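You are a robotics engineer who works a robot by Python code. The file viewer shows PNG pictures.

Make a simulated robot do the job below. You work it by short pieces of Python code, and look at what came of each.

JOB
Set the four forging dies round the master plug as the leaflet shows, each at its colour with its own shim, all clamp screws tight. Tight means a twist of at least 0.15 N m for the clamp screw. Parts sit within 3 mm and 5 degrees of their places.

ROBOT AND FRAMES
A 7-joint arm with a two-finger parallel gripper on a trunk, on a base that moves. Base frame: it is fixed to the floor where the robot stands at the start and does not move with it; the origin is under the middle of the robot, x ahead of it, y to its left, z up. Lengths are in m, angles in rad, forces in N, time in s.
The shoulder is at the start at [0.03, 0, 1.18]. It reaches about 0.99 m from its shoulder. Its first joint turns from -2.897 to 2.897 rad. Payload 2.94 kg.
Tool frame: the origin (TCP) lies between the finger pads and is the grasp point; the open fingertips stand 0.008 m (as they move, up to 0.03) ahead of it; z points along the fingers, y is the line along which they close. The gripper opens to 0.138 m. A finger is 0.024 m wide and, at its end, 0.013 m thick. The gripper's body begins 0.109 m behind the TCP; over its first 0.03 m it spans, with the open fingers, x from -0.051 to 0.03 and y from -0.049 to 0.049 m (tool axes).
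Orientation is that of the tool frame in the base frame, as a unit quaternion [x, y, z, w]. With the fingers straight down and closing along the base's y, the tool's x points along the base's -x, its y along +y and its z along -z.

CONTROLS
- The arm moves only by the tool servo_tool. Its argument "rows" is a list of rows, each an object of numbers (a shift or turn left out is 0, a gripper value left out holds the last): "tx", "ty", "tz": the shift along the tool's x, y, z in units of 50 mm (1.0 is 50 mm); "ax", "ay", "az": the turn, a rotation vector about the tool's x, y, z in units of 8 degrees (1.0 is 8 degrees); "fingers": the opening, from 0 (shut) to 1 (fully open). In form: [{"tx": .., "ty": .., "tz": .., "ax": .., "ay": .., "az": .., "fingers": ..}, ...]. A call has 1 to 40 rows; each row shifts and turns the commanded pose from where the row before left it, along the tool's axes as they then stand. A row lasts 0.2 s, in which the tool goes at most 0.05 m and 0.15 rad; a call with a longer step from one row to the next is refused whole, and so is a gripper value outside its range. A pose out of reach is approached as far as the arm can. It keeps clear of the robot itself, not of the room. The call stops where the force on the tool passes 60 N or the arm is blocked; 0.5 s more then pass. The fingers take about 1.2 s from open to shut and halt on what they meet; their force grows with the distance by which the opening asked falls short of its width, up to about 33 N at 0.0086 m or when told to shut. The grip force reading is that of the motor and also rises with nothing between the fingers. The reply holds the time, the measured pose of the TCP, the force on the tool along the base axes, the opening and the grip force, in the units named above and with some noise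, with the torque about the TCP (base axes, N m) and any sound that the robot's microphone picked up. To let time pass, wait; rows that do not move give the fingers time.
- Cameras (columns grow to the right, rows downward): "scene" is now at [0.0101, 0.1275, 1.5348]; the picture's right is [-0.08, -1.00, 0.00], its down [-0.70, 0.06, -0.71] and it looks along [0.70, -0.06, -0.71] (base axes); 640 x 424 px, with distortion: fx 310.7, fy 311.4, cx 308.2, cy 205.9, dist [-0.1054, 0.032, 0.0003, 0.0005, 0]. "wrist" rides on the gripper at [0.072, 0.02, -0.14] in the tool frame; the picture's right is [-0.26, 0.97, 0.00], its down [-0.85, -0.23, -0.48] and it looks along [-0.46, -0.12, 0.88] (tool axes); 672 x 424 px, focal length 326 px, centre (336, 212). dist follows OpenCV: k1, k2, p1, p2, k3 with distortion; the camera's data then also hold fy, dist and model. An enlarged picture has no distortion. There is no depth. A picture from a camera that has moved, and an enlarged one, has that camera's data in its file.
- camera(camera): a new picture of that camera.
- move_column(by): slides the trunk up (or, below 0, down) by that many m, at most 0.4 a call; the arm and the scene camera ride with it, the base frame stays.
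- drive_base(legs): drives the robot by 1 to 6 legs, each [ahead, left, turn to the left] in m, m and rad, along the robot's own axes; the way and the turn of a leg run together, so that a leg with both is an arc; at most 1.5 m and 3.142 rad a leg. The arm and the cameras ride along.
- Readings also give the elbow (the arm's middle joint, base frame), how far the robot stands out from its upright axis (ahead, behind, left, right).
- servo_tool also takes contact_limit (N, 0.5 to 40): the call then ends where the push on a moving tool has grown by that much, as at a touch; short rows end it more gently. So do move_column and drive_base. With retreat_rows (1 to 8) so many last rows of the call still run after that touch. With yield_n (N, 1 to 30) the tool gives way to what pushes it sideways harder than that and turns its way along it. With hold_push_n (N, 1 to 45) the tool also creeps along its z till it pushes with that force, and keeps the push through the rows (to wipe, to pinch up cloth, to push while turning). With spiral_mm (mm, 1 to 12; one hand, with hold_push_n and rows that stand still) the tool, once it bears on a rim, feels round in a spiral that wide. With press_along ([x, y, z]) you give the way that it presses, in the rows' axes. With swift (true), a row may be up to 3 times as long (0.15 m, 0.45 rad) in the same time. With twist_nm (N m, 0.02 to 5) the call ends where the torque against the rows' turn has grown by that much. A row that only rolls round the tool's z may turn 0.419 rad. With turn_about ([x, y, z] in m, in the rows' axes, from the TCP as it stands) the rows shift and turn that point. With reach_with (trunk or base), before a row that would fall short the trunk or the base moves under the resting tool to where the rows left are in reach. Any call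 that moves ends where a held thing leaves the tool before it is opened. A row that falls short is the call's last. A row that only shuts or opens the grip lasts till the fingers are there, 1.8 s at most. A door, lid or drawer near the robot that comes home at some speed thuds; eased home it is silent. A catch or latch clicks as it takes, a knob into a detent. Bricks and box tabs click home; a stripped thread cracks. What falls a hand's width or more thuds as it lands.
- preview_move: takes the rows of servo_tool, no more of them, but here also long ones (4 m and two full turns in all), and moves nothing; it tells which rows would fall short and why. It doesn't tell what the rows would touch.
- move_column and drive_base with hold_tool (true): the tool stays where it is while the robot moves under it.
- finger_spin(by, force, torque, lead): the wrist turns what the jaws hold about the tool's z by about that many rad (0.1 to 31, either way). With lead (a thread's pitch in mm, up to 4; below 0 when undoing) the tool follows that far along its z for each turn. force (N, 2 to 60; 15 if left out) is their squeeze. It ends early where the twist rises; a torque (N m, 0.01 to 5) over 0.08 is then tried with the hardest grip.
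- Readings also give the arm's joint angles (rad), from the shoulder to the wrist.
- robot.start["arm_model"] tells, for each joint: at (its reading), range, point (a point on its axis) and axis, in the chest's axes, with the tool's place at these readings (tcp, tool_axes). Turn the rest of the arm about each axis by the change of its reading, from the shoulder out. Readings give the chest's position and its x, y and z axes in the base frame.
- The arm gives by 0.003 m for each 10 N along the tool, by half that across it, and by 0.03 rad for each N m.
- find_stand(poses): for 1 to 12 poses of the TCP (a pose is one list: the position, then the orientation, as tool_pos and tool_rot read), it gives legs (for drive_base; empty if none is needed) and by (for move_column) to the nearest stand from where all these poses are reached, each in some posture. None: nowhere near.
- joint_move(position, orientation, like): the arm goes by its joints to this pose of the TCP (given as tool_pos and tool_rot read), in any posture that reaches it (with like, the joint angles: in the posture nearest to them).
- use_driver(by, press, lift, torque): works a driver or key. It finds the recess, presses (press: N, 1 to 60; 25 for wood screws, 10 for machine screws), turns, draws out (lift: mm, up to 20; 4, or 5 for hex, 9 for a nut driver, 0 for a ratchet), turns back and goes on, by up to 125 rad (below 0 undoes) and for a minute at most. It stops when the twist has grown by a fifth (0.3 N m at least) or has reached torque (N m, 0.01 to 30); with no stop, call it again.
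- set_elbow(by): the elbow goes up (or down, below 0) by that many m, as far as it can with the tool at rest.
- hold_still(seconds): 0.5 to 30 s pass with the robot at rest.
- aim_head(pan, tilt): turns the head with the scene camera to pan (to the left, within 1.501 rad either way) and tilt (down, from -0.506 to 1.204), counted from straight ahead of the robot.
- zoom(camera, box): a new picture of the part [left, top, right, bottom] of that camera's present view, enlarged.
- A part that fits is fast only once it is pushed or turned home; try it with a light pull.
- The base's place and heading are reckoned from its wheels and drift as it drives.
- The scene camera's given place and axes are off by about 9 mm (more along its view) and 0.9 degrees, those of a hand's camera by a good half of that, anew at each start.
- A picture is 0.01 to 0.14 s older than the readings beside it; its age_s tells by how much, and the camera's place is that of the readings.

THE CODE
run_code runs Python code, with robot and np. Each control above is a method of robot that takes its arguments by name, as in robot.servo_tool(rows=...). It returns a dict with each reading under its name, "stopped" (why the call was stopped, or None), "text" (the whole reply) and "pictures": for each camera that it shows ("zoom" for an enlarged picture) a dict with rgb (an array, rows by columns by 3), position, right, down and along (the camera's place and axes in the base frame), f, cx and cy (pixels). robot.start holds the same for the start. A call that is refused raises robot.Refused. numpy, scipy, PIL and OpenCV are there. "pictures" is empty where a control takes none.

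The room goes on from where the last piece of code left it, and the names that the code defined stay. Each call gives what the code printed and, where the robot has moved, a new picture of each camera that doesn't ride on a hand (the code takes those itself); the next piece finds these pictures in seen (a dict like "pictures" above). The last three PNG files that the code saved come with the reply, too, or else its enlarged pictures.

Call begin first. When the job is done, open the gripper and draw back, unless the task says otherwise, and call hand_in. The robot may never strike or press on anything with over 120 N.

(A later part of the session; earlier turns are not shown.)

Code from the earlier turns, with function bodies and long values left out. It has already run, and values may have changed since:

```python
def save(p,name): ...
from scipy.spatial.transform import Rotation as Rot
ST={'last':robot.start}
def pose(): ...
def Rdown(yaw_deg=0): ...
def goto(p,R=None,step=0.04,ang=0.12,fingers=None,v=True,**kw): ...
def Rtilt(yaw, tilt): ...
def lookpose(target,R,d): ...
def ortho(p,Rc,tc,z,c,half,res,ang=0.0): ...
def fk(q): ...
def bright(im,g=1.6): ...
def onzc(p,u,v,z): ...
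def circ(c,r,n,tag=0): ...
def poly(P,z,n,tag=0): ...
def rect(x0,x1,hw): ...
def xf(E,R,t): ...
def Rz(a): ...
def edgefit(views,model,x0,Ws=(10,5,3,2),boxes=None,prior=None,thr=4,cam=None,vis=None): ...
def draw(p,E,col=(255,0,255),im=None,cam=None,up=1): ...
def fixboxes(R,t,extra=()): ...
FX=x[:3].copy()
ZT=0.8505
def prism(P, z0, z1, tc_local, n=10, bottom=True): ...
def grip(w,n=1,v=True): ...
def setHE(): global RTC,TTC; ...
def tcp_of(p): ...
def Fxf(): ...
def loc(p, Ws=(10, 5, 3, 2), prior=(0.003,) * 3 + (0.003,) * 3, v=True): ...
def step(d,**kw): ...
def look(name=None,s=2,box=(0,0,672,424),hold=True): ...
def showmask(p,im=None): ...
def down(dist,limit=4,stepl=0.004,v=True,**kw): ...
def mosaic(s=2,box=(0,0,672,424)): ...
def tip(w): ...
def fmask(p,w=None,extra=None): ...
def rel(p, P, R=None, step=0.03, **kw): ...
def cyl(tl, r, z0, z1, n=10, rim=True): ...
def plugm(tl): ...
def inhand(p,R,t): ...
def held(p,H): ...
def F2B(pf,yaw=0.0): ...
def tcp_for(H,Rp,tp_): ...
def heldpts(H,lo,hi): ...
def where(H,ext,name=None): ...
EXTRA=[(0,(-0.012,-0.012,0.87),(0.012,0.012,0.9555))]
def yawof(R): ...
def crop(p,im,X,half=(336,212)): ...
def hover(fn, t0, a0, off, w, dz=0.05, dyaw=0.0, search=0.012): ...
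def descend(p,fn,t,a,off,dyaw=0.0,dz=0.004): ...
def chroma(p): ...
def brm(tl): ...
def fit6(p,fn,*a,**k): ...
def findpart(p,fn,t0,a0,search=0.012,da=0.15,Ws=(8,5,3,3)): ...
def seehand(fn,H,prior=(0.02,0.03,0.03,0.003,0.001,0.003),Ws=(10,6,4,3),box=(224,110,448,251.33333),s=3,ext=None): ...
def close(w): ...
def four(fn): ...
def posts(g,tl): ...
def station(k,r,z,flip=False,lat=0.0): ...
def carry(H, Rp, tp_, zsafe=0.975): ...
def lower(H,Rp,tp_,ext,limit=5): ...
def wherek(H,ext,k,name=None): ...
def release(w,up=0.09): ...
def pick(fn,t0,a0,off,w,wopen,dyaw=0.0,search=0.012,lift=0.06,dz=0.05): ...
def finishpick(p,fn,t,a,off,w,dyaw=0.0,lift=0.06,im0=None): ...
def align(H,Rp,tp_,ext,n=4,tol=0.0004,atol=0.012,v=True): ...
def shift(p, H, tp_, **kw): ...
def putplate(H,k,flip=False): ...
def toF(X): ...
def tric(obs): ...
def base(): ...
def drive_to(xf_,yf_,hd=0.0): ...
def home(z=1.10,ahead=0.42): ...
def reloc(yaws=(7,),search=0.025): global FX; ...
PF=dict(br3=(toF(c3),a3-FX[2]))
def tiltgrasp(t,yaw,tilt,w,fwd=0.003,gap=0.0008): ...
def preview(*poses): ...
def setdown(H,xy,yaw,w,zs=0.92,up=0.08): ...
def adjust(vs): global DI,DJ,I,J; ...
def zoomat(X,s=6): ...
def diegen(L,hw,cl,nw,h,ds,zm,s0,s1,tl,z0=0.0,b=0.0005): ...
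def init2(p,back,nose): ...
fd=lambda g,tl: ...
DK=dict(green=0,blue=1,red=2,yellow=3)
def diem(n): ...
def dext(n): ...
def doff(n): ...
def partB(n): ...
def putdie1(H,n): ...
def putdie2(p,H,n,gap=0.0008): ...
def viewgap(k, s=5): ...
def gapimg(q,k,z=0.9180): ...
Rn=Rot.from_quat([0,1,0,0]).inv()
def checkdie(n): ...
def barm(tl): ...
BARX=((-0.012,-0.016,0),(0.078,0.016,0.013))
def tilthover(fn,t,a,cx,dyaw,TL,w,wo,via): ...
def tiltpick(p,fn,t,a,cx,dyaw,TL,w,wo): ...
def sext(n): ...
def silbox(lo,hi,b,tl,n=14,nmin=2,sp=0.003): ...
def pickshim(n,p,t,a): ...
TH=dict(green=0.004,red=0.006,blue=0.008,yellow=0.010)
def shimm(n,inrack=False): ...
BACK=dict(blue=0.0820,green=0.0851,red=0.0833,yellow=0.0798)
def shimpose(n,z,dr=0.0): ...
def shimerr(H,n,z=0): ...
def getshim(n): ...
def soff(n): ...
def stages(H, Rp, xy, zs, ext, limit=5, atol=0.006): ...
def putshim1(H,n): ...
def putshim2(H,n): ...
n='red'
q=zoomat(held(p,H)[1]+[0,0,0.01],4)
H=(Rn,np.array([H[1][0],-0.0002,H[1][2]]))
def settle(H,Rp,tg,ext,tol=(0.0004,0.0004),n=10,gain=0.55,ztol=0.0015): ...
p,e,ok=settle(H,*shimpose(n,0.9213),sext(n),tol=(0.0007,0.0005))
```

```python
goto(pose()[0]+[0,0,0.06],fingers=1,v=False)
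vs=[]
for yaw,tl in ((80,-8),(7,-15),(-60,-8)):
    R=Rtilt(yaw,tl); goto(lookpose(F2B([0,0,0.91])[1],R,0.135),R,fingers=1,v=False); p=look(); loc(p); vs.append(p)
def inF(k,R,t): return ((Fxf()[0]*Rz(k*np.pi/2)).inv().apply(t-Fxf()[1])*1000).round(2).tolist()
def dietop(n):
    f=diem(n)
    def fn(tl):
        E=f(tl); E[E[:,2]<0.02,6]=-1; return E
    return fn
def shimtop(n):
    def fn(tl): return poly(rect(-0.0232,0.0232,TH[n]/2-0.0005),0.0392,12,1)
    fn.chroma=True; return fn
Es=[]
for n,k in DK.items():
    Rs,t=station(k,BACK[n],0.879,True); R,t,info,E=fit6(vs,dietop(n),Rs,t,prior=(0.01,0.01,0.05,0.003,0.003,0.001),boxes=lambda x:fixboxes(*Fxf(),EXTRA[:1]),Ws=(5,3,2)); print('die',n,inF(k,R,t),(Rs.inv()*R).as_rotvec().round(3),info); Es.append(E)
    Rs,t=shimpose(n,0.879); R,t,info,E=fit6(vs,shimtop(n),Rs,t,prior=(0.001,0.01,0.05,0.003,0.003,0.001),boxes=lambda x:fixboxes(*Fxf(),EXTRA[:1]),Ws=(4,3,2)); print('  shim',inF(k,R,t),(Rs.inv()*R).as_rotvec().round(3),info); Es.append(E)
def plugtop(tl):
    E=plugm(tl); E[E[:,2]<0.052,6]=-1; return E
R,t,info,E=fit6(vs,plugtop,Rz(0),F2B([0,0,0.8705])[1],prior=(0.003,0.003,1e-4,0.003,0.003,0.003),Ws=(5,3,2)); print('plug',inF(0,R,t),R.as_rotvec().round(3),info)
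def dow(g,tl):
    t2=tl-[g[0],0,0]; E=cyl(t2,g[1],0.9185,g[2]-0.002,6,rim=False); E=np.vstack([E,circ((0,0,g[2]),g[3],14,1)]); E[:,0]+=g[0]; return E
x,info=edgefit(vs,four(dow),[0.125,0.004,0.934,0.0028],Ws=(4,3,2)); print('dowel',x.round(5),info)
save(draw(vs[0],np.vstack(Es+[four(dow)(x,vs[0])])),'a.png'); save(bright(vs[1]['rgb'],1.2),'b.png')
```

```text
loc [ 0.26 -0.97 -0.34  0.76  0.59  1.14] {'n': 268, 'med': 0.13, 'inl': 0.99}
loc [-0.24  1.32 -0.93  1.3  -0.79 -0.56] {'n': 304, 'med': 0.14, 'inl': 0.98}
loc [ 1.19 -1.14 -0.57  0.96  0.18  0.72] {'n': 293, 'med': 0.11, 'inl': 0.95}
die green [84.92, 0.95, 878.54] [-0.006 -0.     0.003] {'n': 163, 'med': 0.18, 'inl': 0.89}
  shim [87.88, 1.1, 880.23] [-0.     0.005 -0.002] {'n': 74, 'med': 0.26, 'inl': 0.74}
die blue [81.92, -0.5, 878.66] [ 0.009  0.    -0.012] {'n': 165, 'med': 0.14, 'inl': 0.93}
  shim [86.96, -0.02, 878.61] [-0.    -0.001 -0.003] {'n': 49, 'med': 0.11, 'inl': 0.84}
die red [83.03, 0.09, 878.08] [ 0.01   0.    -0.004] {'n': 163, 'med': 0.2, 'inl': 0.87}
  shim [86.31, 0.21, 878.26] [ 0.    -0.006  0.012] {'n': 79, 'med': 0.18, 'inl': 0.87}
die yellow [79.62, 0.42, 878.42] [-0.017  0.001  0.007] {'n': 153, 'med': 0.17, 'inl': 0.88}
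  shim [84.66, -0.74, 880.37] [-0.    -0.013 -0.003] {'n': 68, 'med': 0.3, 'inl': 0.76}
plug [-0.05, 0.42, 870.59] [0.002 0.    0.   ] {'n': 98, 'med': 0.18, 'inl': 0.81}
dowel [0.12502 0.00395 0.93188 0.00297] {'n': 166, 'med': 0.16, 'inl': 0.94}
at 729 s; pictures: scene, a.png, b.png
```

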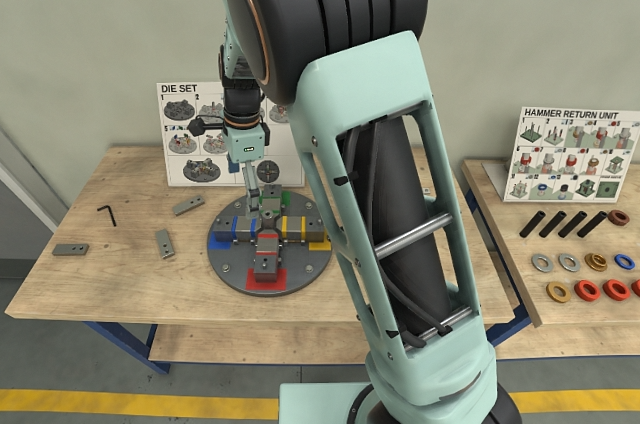

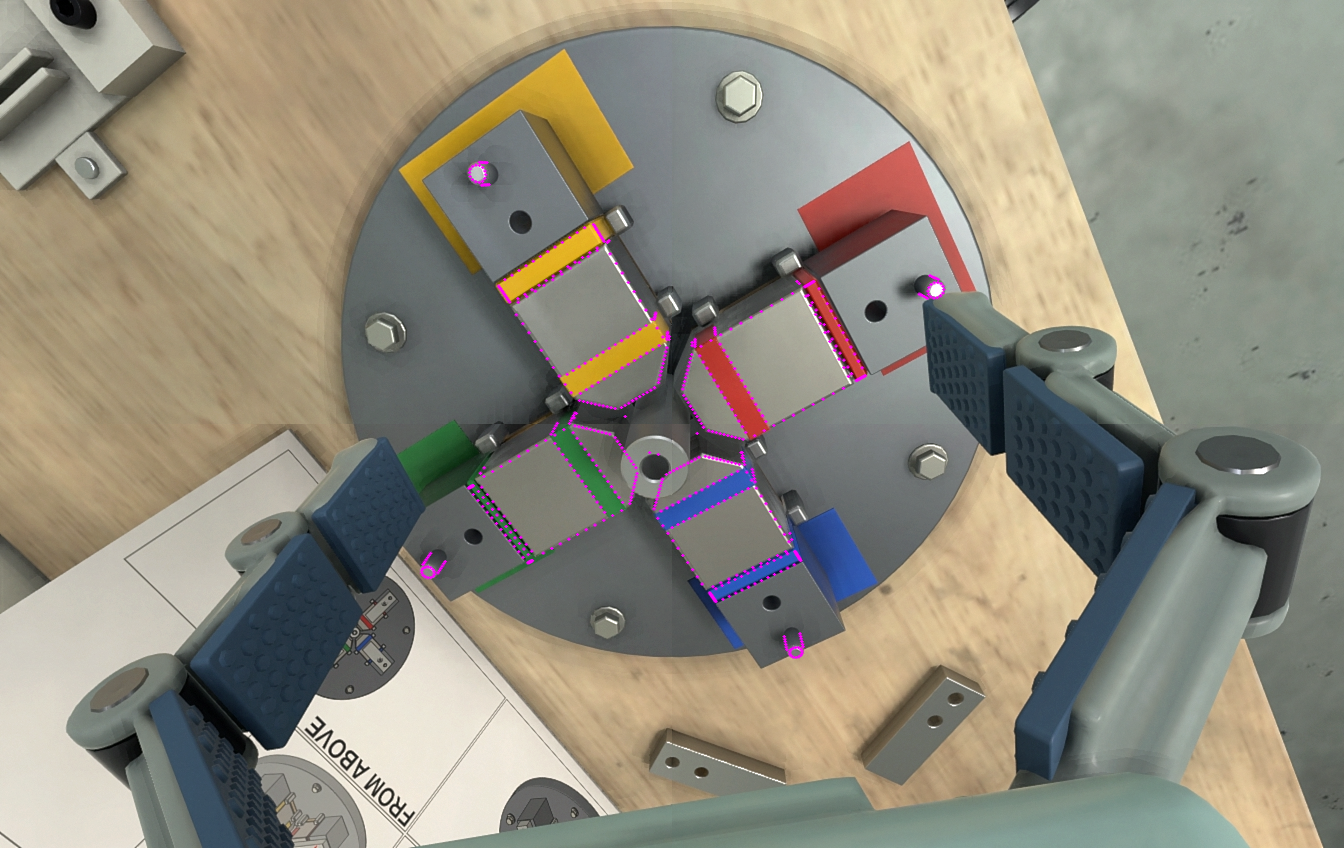

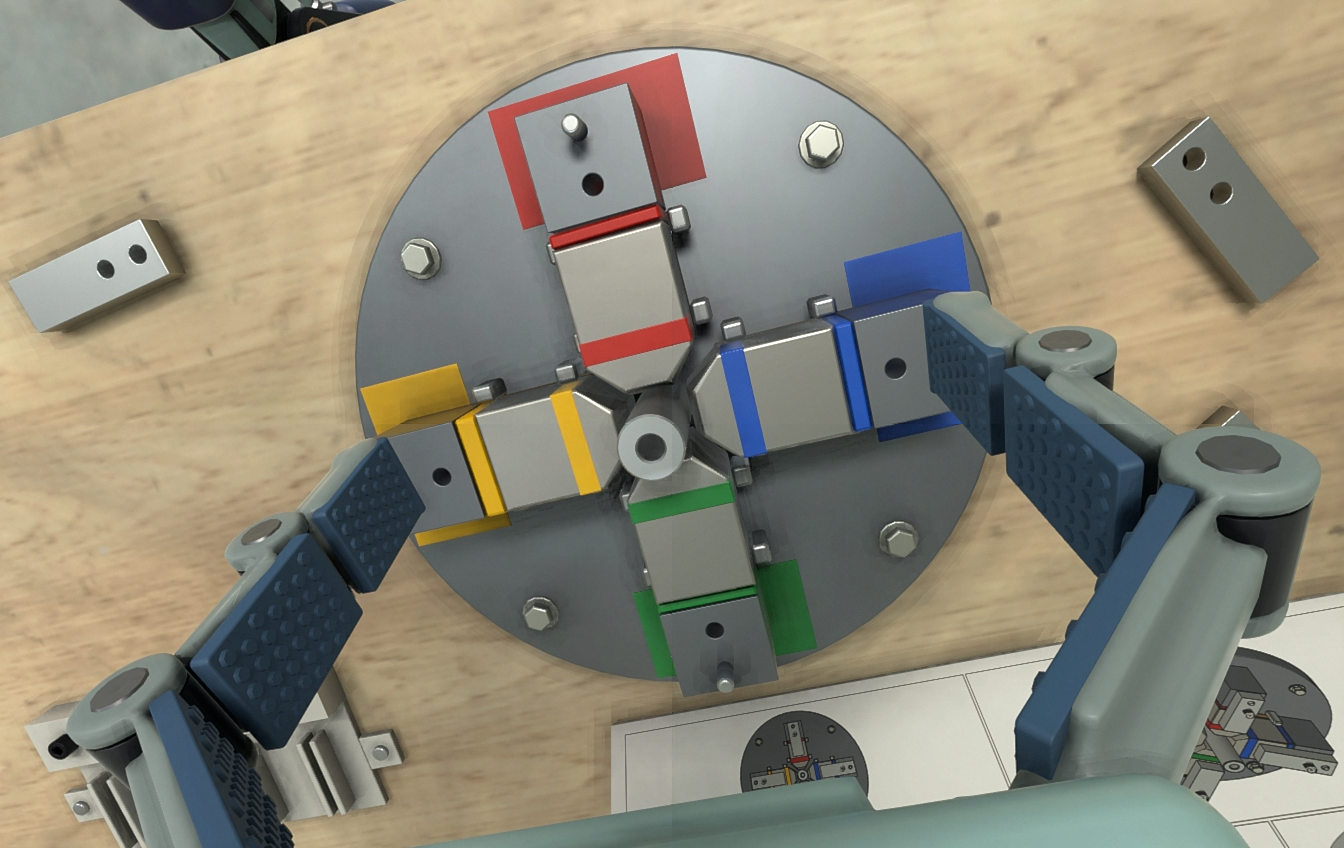

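```python
p=vs[1]
for n,h0,h1 in (('bar4',(137,254),(106,269)),('bar3',(1193,158),(1221,193))):
    a_=onzc(p,*h0,0.862); b_=onzc(p,*h1,0.862); d=b_-a_; a_[2]=ZT
    t,a,info,E=findpart(p,barm,a_,np.arctan2(d[1],d[0]),0.004,0.075); PF[n]=(toF(t),a-FX[2]); print(n,PF[n],np.degrees(a),info)
BAROFF=np.array([0.034,0,0.0303])
H=pick(barm,*partB('bar4'),BAROFF,0.030,0.046,search=0.005); print(ST['last']['joint angles'])
```

```text
bar4 (array([-0.14227121, -0.25106585,  0.8505    ]), np.float64(-1.4543094511643702)) -76.63762561986782 {'n': 86, 'med': 0.13, 'inl': 0.98, 'dz': np.float64(0.0)}
bar3 (array([-0.05076772,  0.26357288,  0.8505    ]), np.float64(0.5199391925214819)) 36.478489372758595 {'n': 82, 'med': 0.08, 'inl': 0.95, 'dz': np.float64(0.01)}
part [ 0.6502 -0.2674  0.8505] -76.66 {'n': 59, 'med': 0.47, 'inl': 0.81, 'dz': np.float64(-0.07)} moved [0.9 0.9 0. ]
part [ 0.6482 -0.2687  0.8505] -76.71 {'n': 68, 'med': 0.14, 'inl': 0.91, 'dz': np.float64(-0.04)} tcp err [-2.4  0.1  3.7]
t 738.0 pos [0.6574, -0.3, 0.8794] rot [0.622, 0.783, 0.001, 0.003] F [-0.6, 0.5, -0.3] M [0.01, -0.01, 0.03] open 0.0302 grip 32.6 stopped None
in hand mm [34.56  0.55 28.85] rv [-0.0167  0.032  -0.0071] {'n': 40, 'med': 0.27, 'inl': 0.78}
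t 740.5 pos [0.6589, -0.301, 0.9416] rot [0.623, 0.782, 0.0, 0.002] F [0.9, 0.7, -2.1] M [0.02, -0.01, 0.01] open 0.0302 grip 32.3 stopped None
in hand mm [34.81  0.51 28.15] rv [-0.0186  0.0382 -0.0037] {'n': 45, 'med': 0.41, 'inl': 0.58}
[-0.264, 0.333, -0.52, 2.402, 0.363, 0.469, 0.913]
at 741 s; pictures: scene, a.png
```

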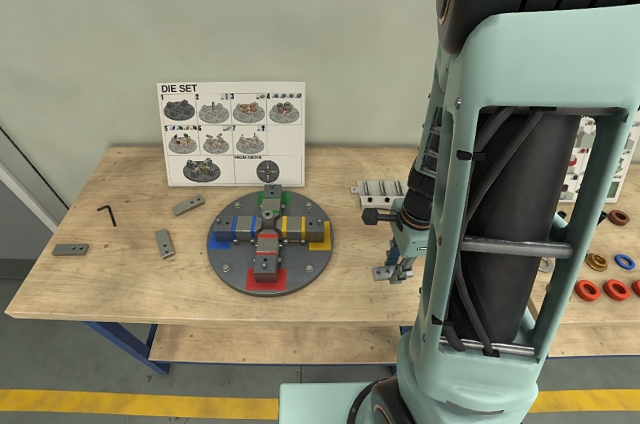

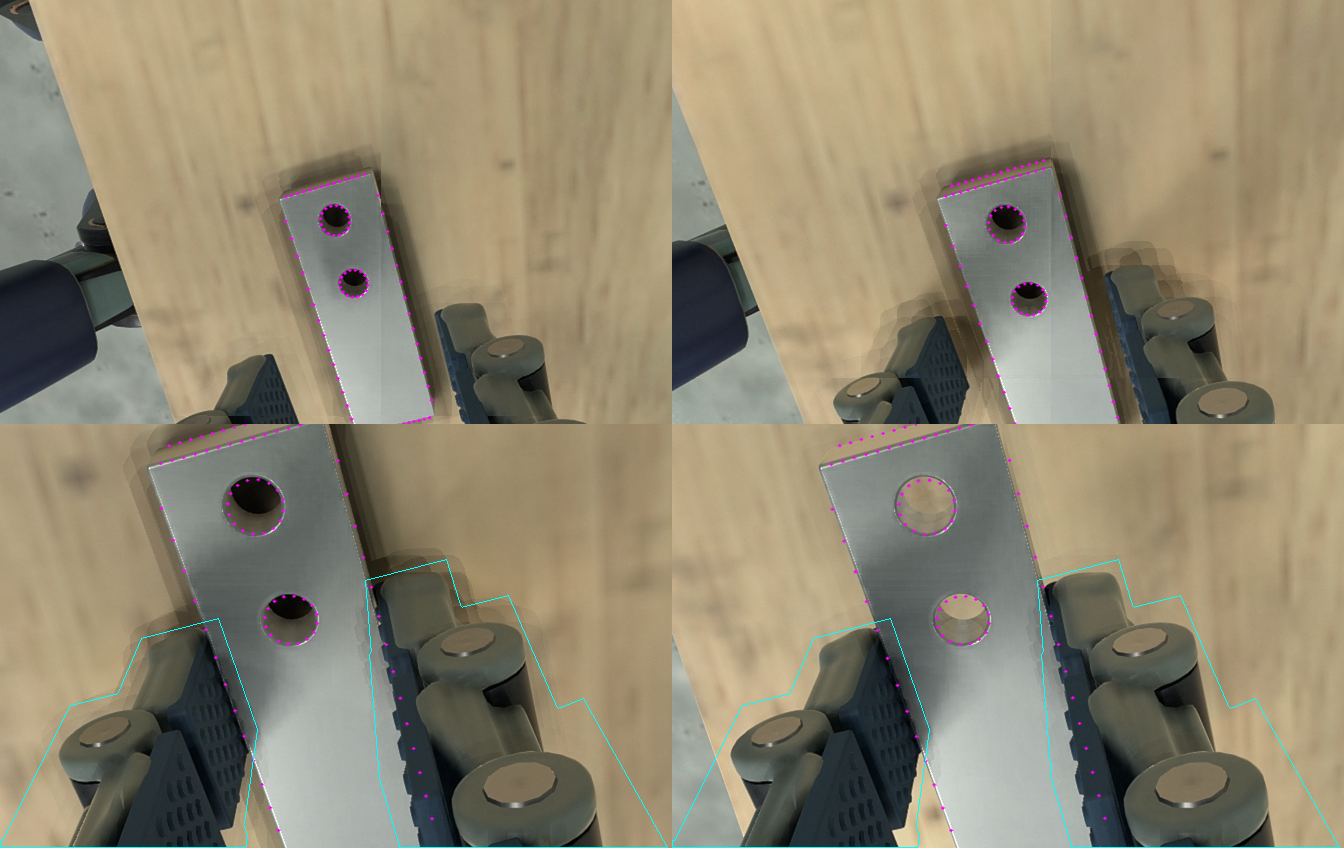

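```python
p=look(s=4,box=(252,80,420,292))
def barg(g,tl):
    return np.vstack([prism(rect(-g[0],g[1],g[2]),0.0004,0.0117,tl,n=24),circ((0,0,0.012),g[3],28,4),circ((0.021,0,0.012),g[3],28,4)])
a0,Ra=tcp_of(p)
def m(x,p):
    R=Ra*Rn*Rot.from_rotvec(x[:3]); t=a0+Ra.apply(x[3:6]); return xf(barg(x[6:],R.inv().apply(p['tc']-t)),R,t)
x,info=edgefit([p],m,[0,0,0,0.0345,0.0002,0.0292,0.011,0.0768,0.0148,0.005],Ws=(10,6,4,3),prior=[0.003,0.003,0.005,0.003,0.001,0.002,0.001,0.001,0.0001,0.001]); print((x*1000).round(2),info)
save(showmask(p,draw(p,m(x,p))),'a.png')
```

```text
[-0.65  0.33 -0.94 34.2   0.41 29.91 10.53 76.67 14.79  4.9 ] {'n': 107, 'med': 0.14, 'inl': 0.86}
at 742 s; pictures: scene, a.png
```

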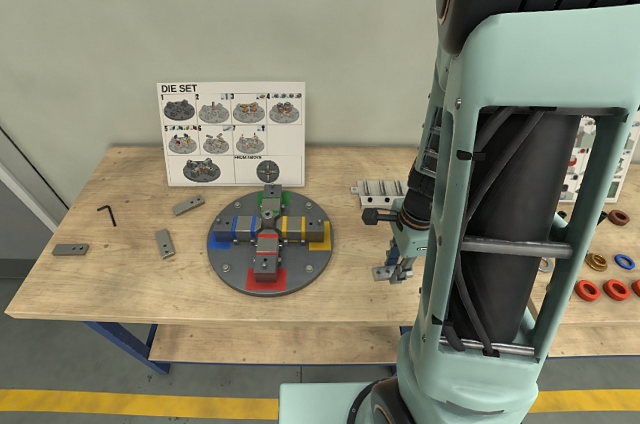

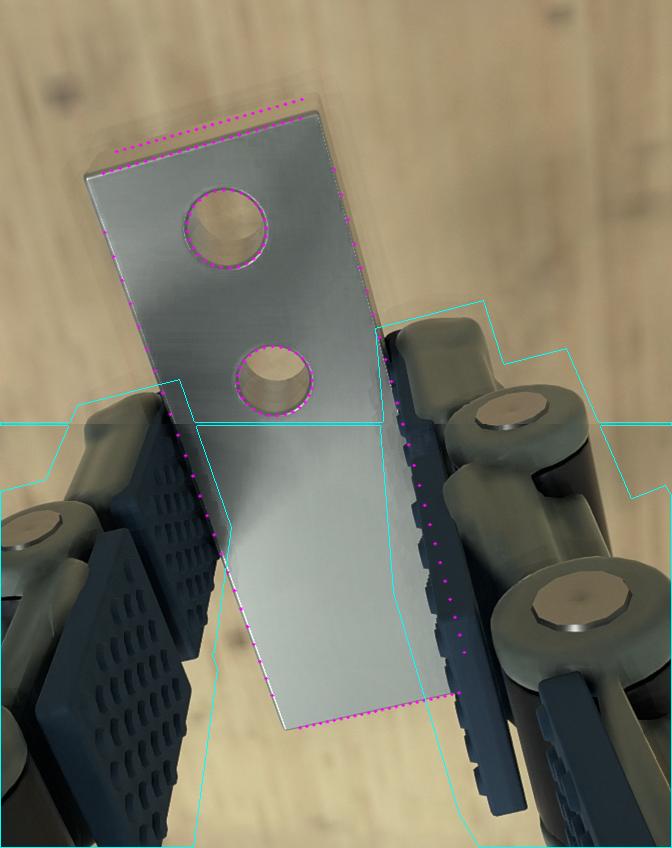

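```python
def barh(tl): return barg([0.0106,0.0767,0.0148,0.0049],tl)
def barhand(H,flip=False):
    H,im=seehand(barh,(Rn*Rz(np.pi if flip else 0),H[1]),prior=(0.002,0.003,0.004,0.003,0.0005,0.001),Ws=(10,6,4,3),box=(252,80,420,292),s=4); return H,im
H=(Rn*Rot.from_rotvec(x[:3]),x[3:6]-[0,0.0001,0])
def putbar1(H,k):
    Rp,tg=station(k,0.125,0.9345,True)
    carry(H,Rp,tg,zsafe=0.975)
    p,e=stages(H,Rp,tg,[0.95,0.94],BARX,atol=0.005)
    p,e,ok=settle(H,Rp,tg,BARX,tol=(0.0004,0.0004),ztol=0.001)
    q=zoomat(held(p,H)[1]+Rp.apply([0.012,0,0.01]),5); save(bright(q['rgb'],1.2),'b.png'); print((held(p,H)[0]*Rp.inv()).as_rotvec().round(4)); return ok
k=1; putbar1(H,k); print(ST['last']['joint angles'])
```

```text
err mm [-0.3, -1.18, 974.92] [-0.0015, -0.0018, 0.0036] 0.95 [-0.13, -0.21, -2.51]
err mm [-0.09, 0.07, 950.16] [-0.0016, -0.0019, 0.0042] 0.93 [-0.28, 0.19, -2.63]
err mm [0.65, 0.22, 939.83] [-0.0017, -0.0016, 0.0042] 0.96 [0.18, -0.09, -2.33]
err mm [0.62, 0.25, 5.42] 0.97
err mm [0.36, -0.5, 0.5] 0.97
err mm [0.04, 0.45, -0.04] 0.94
err mm [0.05, 0.46, 0.0] 0.94
err mm [0.1, 0.5, 0.0] 0.95
err mm [-1.0, -0.51, -0.92] 0.96
err mm [-0.05, -0.33, -0.73] 0.96
[-0.0022 -0.0017  0.0042]
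[-0.864, 0.724, -0.382, 1.581, 0.319, 0.899, 1.943]
at 756 s; pictures: scene, b.png
```

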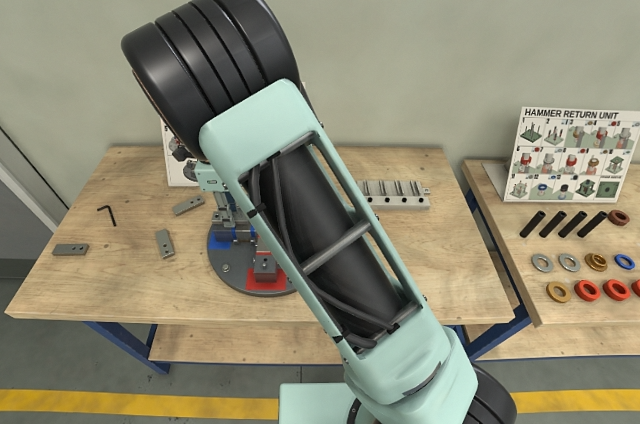

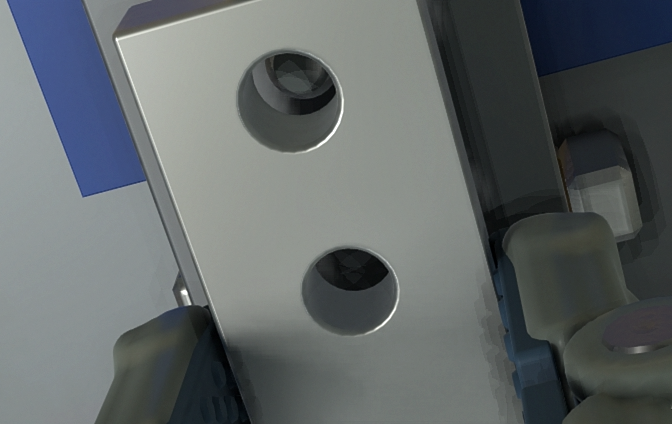

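```python
def barerr(H,k):
    Rp,tg=station(k,0.125,0,True); p=look(); fmask(p,extra=heldpts(H,*BARX)); x,info=loc(p,v=False); Rh,th=held(p,H)
    e=Rp.inv().apply(th-tg); e2=Rp.inv().apply(th+Rh.apply([0.021,0,0])-tg)-[0.021,0,0]
    print('dowel hole',(e*1000).round(2).tolist(),'screw hole',(e2[:2]*1000).round(2).tolist(),(Rh*Rp.inv()).as_rotvec().round(4).tolist(),info['inl'],ST['last'].get('mean force')); return p,e,e2
def putbar2(H,k):
    r=down(0.0125,limit=4,stepl=0.002,v=False); print(r['stopped']); p,e,e2=barerr(H,k)
    if e[2]<0.925:
        p,e,ok=settle(H,*station(k,0.125,0.9212,True),BARX,tol=(0.0004,0.0004),ztol=0.0012,n=6)
        r=down(0.006,limit=4,stepl=0.001,v=False); print(r['stopped']); p,e,e2=barerr(H,k)
    q=zoomat(held(p,H)[1]+held(p,H)[0].apply([0.012,0,0.01]),5); save(bright(q['rgb'],1.2),'b.png'); return p,e,e2
p,e,e2=putbar2(H,k)
```

```text
None
dowel hole [0.63, 0.27, 922.21] screw hole [0.63, 0.36] [-0.0026, -0.0015, 0.0041] 0.95 [-0.3, 0.25, -2.41]
err mm [0.65, 0.22, 1.1] 0.95
err mm [-0.33, 0.3, 0.17] 0.93
stopped in row 6: the force on the tool changed by as much as was asked; the commanded pose now lies on the row's line, as far along as the tool got
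dowel hole [-0.47, -0.11, 918.59] screw hole [-0.47, -0.03] [-0.0022, -0.0014, 0.0037] 0.95 [0.23, 0.14, -2.02]
at 763 s; pictures: scene, b.png
```

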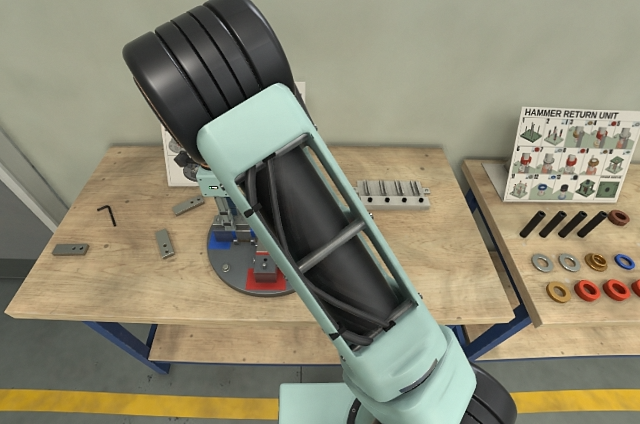

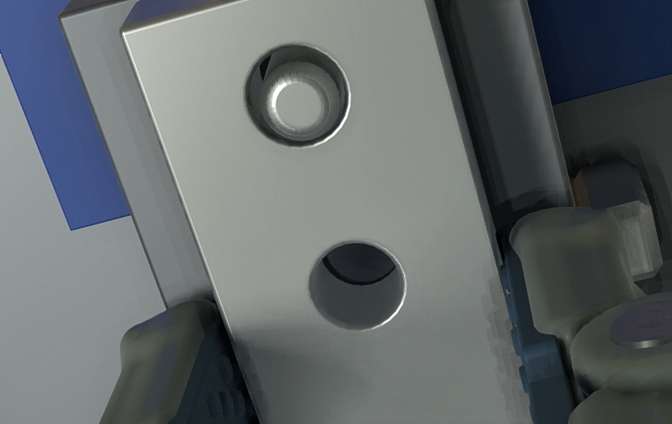

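```python
def barbox(k): return (k,(0.049,-0.0148,0.918),(0.1355,0.0148,0.9303))
def holeview(k,yaw=None,h=0.21,s=6):
    # camera straight above the screw hole
    Rs,t=station(k,0.104,0.9305); R=Rdown(np.degrees(FX[2])+(0 if yaw is None else yaw))
    goto(t+[0,0,h]-R.apply(TTC),R,fingers=1,v=False,step=0.03)
    p=look(); loc(p,v=False); q=zoomat(t,s); q['Rc'],q['tc']=p['Rc'],p['tc']
    Rs,t0=station(k,0.125,0.9185,True); R,tt,info,E=fit6([p,q],barh,Rs,t0,prior=(0.003,0.003,0.05,0.003,0.003,0.0003),Ws=(8,5,3))
    e=Rs.inv().apply(tt-t0); e2=Rs.inv().apply(tt+R.apply([0.021,0,0])-t0)-[0.021,0,0]; print('bar',k,'dowel hole',(e*1000).round(2),'screw hole',(e2*1000).round(2),(Rs.inv()*R).as_rotvec().round(4),info,'cam off',((p['tc']-t)*1000).round(1))
    im=bright(ortho(q,q['Rc'],q['tc'],0.9305,station(k,0.112,0)[1],0.022,0.00008,yawof(station(k,0,0)[0]))[0],1.6); return im
release(0.040,0.10); EXTRA.append(barbox(1))
save(holeview(1),'b.png')
```

```text
bar 1 dowel hole [-0.36 -0.06 -0.35] screw hole [-0.36  0.   -0.43] [0.0006 0.0041 0.0027] {'n': 129, 'med': 0.42, 'inl': 0.78} cam off [  4.1   2.5 208.4]
at 770 s; pictures: scene, b.png
```

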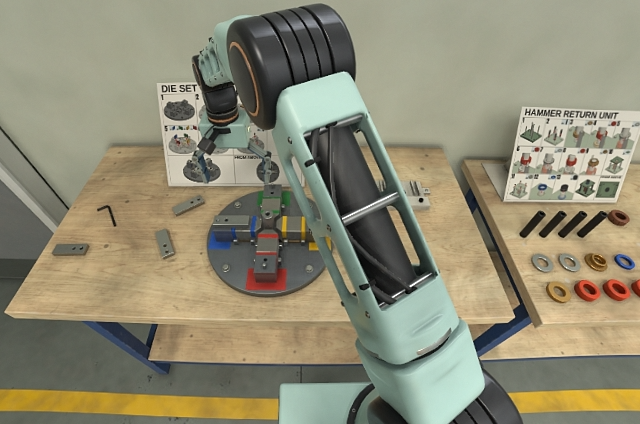

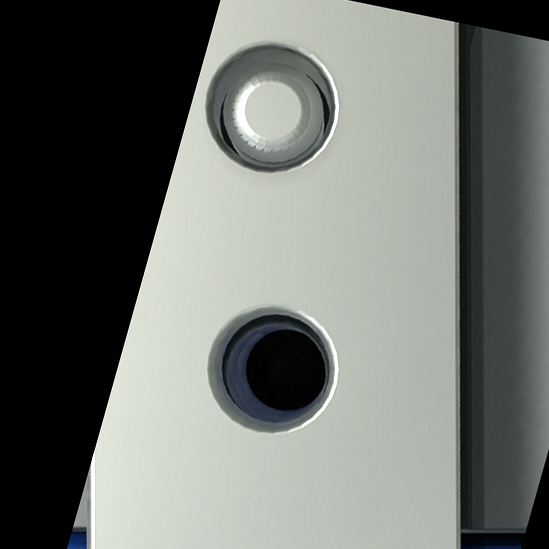

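```python
home(1.08); drive_to(-0.486,0.09)
p=reloc((7,-30)); print('robot in F',toF(np.r_[base()[0],0]).round(3),ST['last']['joint angles'])
def barm(tl): return np.vstack([prism(rect(-0.0107,0.0767,0.0149),0.0004,0.0117,tl,n=14),circ((0,0,0.012),0.0048,16,4),circ((0.021,0,0.012),0.0048,16,4)])
def pickbar(n,dyaw=0):
    p,t,a,im0=hover(barm,*partB(n),BAROFF,0.046,dyaw=dyaw,search=0.008)
    p,t,a,im1=descend(p,barm,t,a,BAROFF,dyaw)
    r=close(0.030); assert abs(r['opening']-0.030)<0.002
    p=look(s=1); H=inhand(p,Rz(a),t); H=(H[0],np.array([H[1][0],0.0003,H[1][2]])); print(H[1])
    goto(pose()[0]+[0,0,0.06],step=0.015,v=False)
    H,im=barhand(H,dyaw!=0); save(np.hstack([np.vstack([im0,im1]),im]),'a.png'); return H
H=pickbar('bar2',-180)
```

```text
drive [-0.004  0.309  0.   ] None head pan, tilt: [0.0, 0.85]
robot in F [-0.484  0.083  0.   ] 0.12402009422314135
fixture moved by [ 1.6 -3.4  1.3] {'n': 490, 'med': 0.75, 'inl': 0.56}
loc [ 0.43 -1.93  0.68 -0.59 -0.03  0.06] {'n': 257, 'med': 0.14, 'inl': 0.92}
robot in F [-0.485  0.087  0.   ] [-0.197, 0.206, -0.244, 2.068, 0.063, 0.874, 0.564]
part [0.8665 0.2297 0.8505] 131.56 {'n': 72, 'med': 0.28, 'inl': 0.92, 'dz': np.float64(0.03)} moved [ 0.2 -0.6  0. ]
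part [0.8659 0.23   0.8505] 131.83 {'n': 74, 'med': 0.34, 'inl': 0.92, 'dz': np.float64(-0.05)} tcp err [-0.7 -0.4  4. ]
t 788.4 pos [0.8429, 0.255, 0.8815] rot [0.408, 0.913, -0.003, 0.002] F [0.5, 0.4, 0.0] M [0.02, 0.04, 0.01] open 0.0302 grip 33.0 stopped None
[-0.03307023  0.0003      0.03116286]
in hand mm [-33.93   0.11  32.6 ] rv [-0.0051  0.0005 -3.1376] {'n': 103, 'med': 0.38, 'inl': 0.62}
at 791 s; pictures: scene, a.png
```

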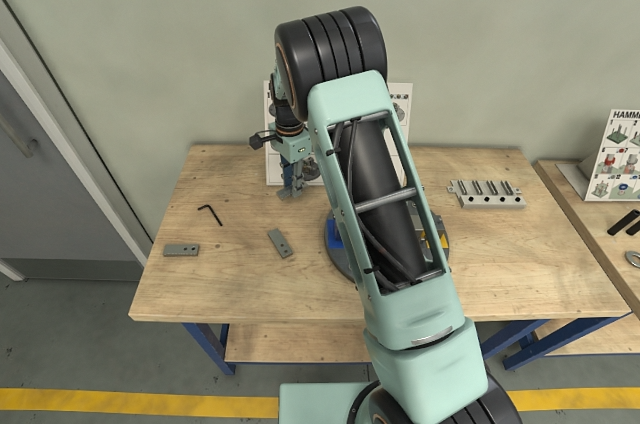

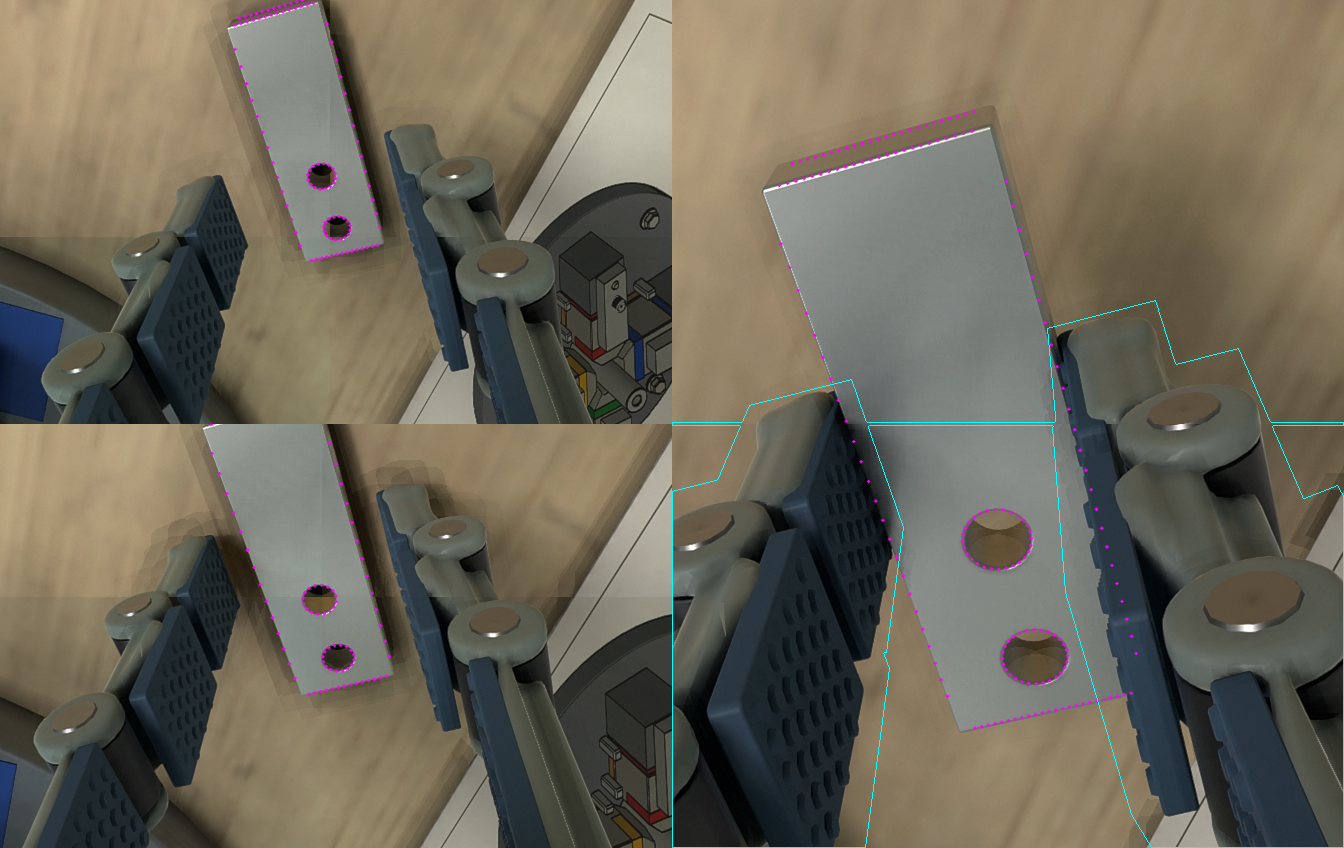

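```python
def barholes(tl):
    E=barh(tl); E[(E[:,6]<4)&(abs(E[:,3])<0.5),6]=-1; return E
def barhand(H,flip=False):
    H,im=seehand(barholes,(Rn*Rz(np.pi if flip else 0),H[1]),prior=(0.001,0.001,0.004,0.003,0.0005,0.00005),Ws=(10,6,4,3),box=(252,80,420,292),s=4); return H,im
H,im=barhand((H[0],np.array([-0.033,0.0003,0.0311])),True); save(im,'a.png')
goto(F2B([0.08,0.2,1.01])[1],v=False)
k=0; putbar1(H,k); print(ST['last']['joint angles'])
```

```text
in hand mm [-33.07   0.36  31.11] rv [-0.0002  0.0001 -3.1392] {'n': 44, 'med': 0.44, 'inl': 0.86}
err mm [-1.83, -0.94, 973.67] [0.0031, 0.0048, 0.0044] 0.95 [-0.18, 0.15, -2.44]
err mm [0.32, -0.15, 950.69] [0.0034, -0.0042, -0.0052] 0.96 [-0.2, 0.11, -2.23]
err mm [-0.53, -0.03, 940.13] [-0.001, 0.0005, 0.0032] 1.0 [-0.38, -0.38, -2.46]
err mm [-0.51, 0.0, 5.62] 0.99
err mm [0.1, -0.16, 0.77] 0.95
[-0.0019  0.0015  0.0032]
[0.145, 0.705, -0.023, 1.543, 0.017, 0.894, -0.168]
at 800 s; pictures: scene, a.png, b.png
```

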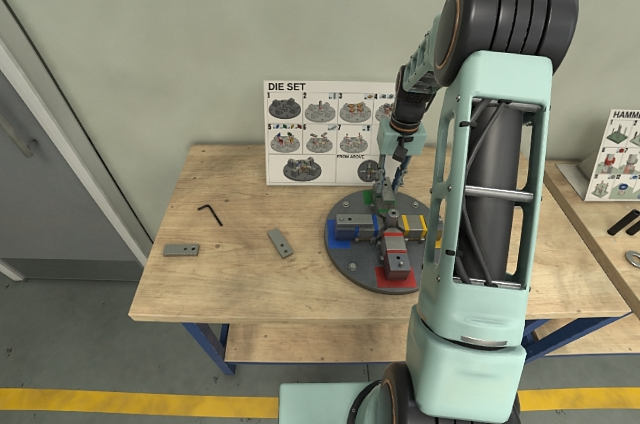

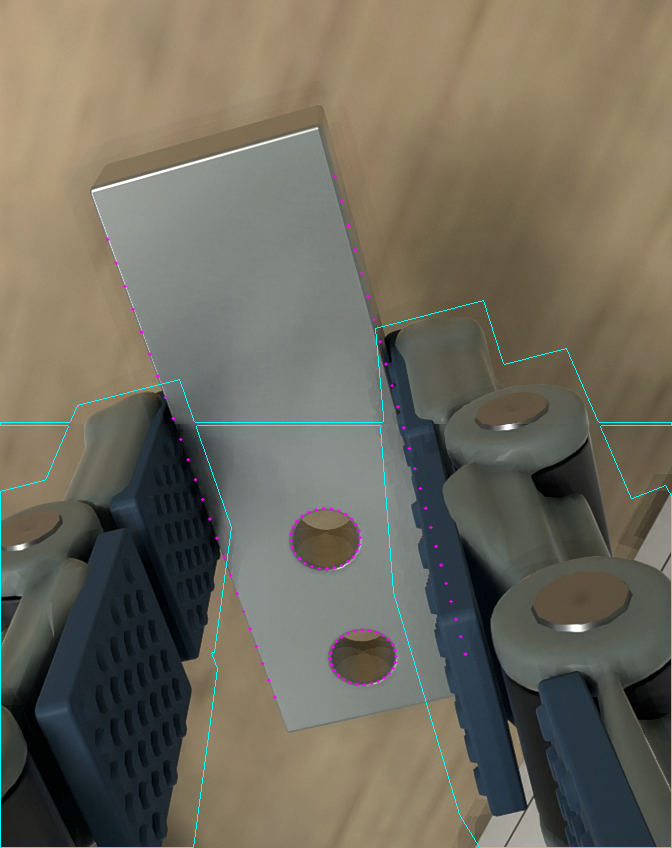

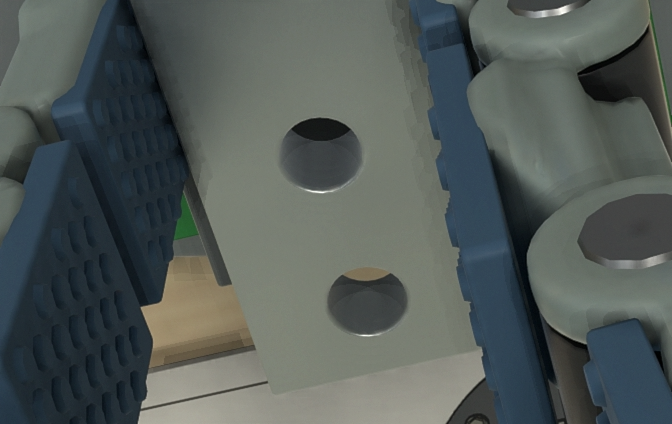

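```python
p,e,e2=putbar2(H,k)
```

```text
None
dowel hole [0.55, 0.01, 921.9] screw hole [0.55, 0.08] [-0.0012, 0.0001, 0.0031] 0.98 [-0.29, -0.01, -2.66]
err mm [0.53, 0.03, 0.67] 0.98
err mm [0.45, -0.03, 0.53] 0.98
err mm [0.52, 0.01, 0.62] 0.98
err mm [0.39, 0.0, -0.24] 0.99
stopped in row 6: the force on the tool changed by as much as was asked; the commanded pose now lies on the row's line, as far along as the tool got
dowel hole [0.09, -0.63, 919.35] screw hole [0.09, -0.55] [-0.0017, -0.0005, 0.0039] 0.98 [-0.85, 0.39, -1.34]
at 808 s; pictures: scene, b.png
```

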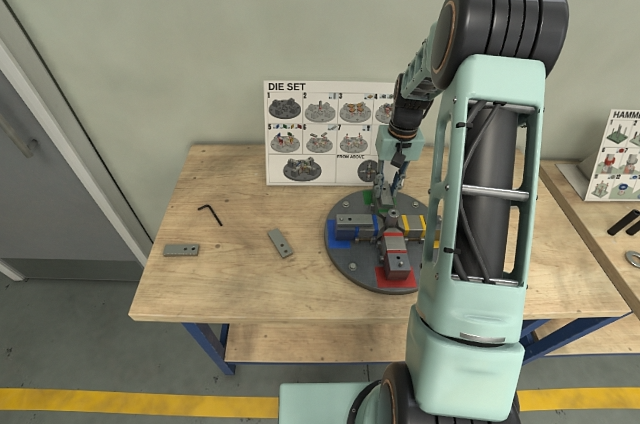

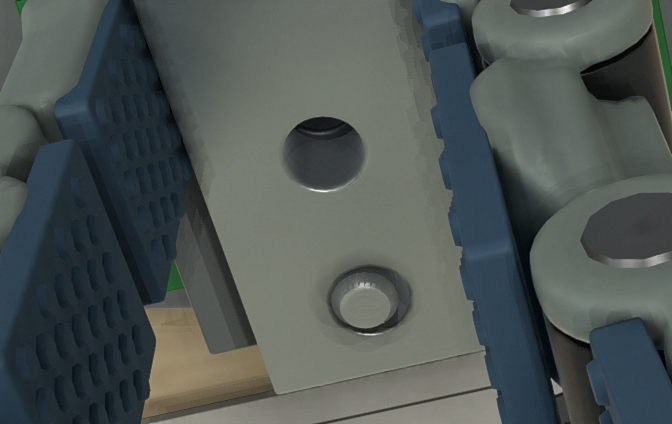

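```python
p,e,ok=settle(H,*station(k,0.125,0.9197,True),BARX,tol=(0.0004,0.0003),ztol=0.0007,n=10)
release(0.040,0.10); EXTRA.append(barbox(k))
save(holeview(k,yaw=-70),'b.png')
```

```text
err mm [0.01, -0.06, -0.47] 0.99
bar 0 dowel hole [-0.85  0.16  0.14] screw hole [-0.85  0.21  0.13] [0.0002 0.0006 0.0022] {'n': 121, 'med': 0.35, 'inl': 0.72} cam off [  1.1  -2.2 207.7]
at 815 s; pictures: scene, b.png
```

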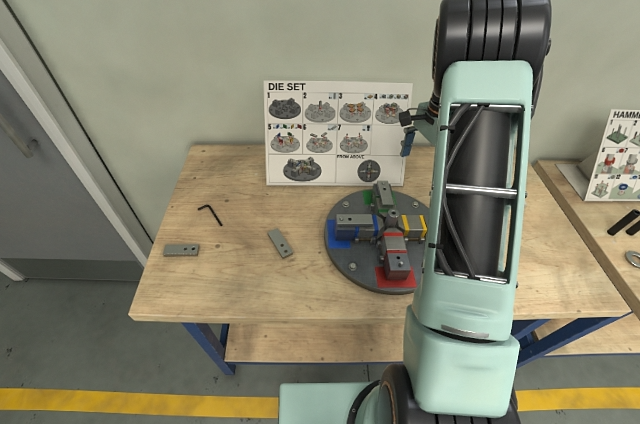

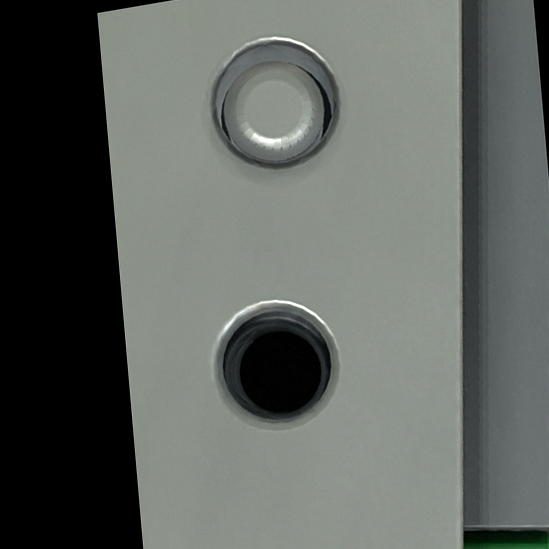

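```python
def nudgebar(k,off,dyaw):
    # off: the bar's present offset in its own axes
    Rp,tg=station(k,0.125,0.9185,True); t=tg+Rp.apply([off[0],off[1],0]); R=Rdown(np.degrees(yawof(Rp))+dyaw); P=t+Rp.apply([0.034,0,0.0315])
    goto(P+[0,0,0.07],R,fingers=0.044/0.138,v=False); goto(P+[0,0,0.022],R,v=False)
    p=look(); loc(p,v=False); rel(p,P+[0,0,0.004],R,contact_limit=5,step=0.01)
    grip(0.036,v=False)
    for i in range(6):
        p=look(); loc(p,v=False); e=tcp_of(p)[0]-P; print('tcp',(Rp.inv().apply(e)*1000).round(2))
        if abs(Rp.inv().apply(e)[1])<0.0006 and abs(e[2])<0.001: break
        rel(p,tcp_of(p)[0]-e*np.where(abs(e)>0.002,0.9,0.55),contact_limit=4)
    H=inhand(p,Rp,t); H=(H[0],np.array([H[1][0],0.0002,H[1][2]])); print(H[1]*1000)
    grip(0.0)
    p,e,ok=settle(H,*station(k,0.125,0.9195,True),BARX,tol=(0.0003,0.0003),ztol=0.0007,n=10)
    release(0.040,0.10)
nudgebar(0,(-0.0008,0.0001),-180)
save(holeview(0,yaw=-70),'b.png')
```

```text
tcp [0.44 1.12 3.14]
tcp [0.49 0.02 1.16]
tcp [ 0.4  -0.02  1.17]
tcp [-0.07  0.13 -0.13]
[-34.01875143   0.2         31.27422097]
t 824.7 pos [0.8537, 0.0063, 0.9497] rot [-0.059, 0.998, -0.002, -0.002] F [-1.0, -0.2, 0.1] M [-0.03, 0.01, -0.01] open 0.0298 grip 32.5 stopped None
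err mm [-0.86, -0.01, -1.06] 0.98
err mm [-0.86, -0.01, -1.05] 0.99
err mm [0.15, 0.03, 0.37] 0.97
bar 0 dowel hole [-0.4   0.07  0.37] screw hole [-0.4   0.12  0.36] [0.0004 0.0005 0.0024] {'n': 158, 'med': 0.33, 'inl': 0.69} cam off [  3.   -0.6 207.9]
at 834 s; pictures: scene, b.png
```

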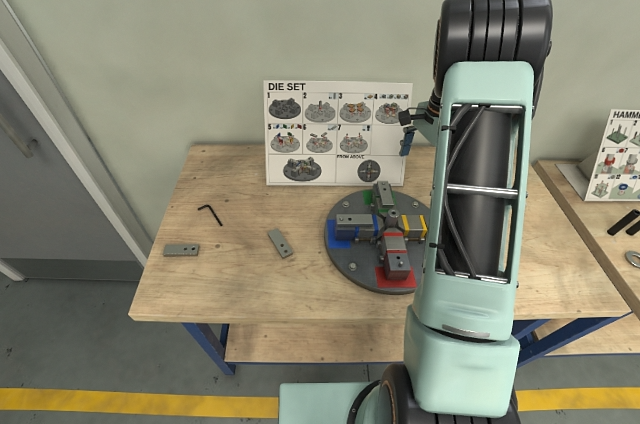

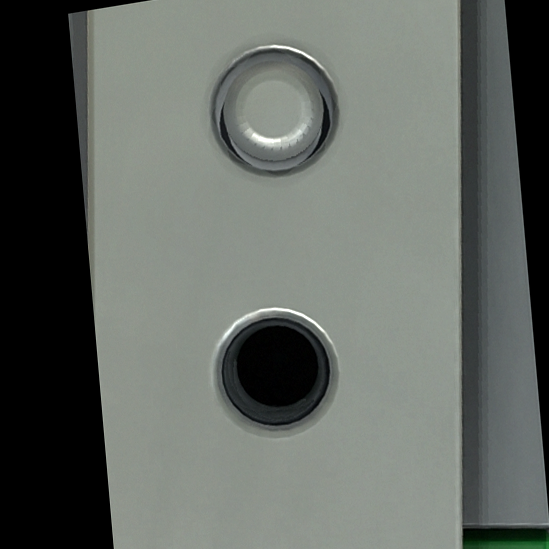

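```python
def barhand(H,flip=False):
    H,im=seehand(barh,(Rn*Rz(np.pi if flip else 0),H[1]),prior=(0.002,0.003,0.004,0.003,0.0005,0.001),Ws=(10,6,4,3),box=(252,80,420,292),s=4); return H,im
H=pickbar('bar3',0)
k=2; putbar1(H,k); print(ST['last']['joint angles'])
```

```text
part [0.6814 0.2514 0.8505] 36.57 {'n': 48, 'med': 0.18, 'inl': 1.0, 'dz': np.float64(0.02)} moved [-0.2  1.3  0. ]
part [0.6803 0.2518 0.8505] 36.58 {'n': 72, 'med': 0.32, 'inl': 0.99, 'dz': np.float64(0.04)} tcp err [-0.4 -0.2  3.5]
t 844.8 pos [0.7086, 0.2713, 0.8826] rot [-0.315, 0.949, -0.002, 0.0] F [0.3, 0.1, 0.5] M [-0.02, -0.04, -0.03] open 0.0302 grip 32.7 stopped None
[0.0332363  0.0003     0.03039233]
in hand mm [33.51  0.46 29.19] rv [ 0.0001  0.0089 -0.004 ] {'n': 108, 'med': 0.34, 'inl': 0.9}
err mm [-0.54, -0.6, 973.98] [0.0021, 0.0019, 0.0008] 0.95 [0.09, 0.28, -2.12]
err mm [0.15, 0.46, 948.98] [0.0027, 0.0017, 0.0011] 0.94 [0.05, -0.29, -2.39]
err mm [0.2, -0.51, 940.06] [0.003, 0.0016, 0.0011] 0.95 [-0.06, 0.25, -2.47]
err mm [0.26, -0.45, 5.69] 0.93
err mm [0.46, -0.51, 0.02] 0.94
err mm [0.5, -0.53, -0.04] 0.93
err mm [0.55, 0.64, 0.18] 0.92
err mm [-0.3, 0.59, -0.33] 0.9
err mm [-0.29, 0.33, -0.26] 0.93
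[0.0032 0.0013 0.0012]
[0.183, 0.332, -0.063, 2.225, 0.042, 0.579, -0.276]
at 859 s; pictures: scene, a.png, b.png
```

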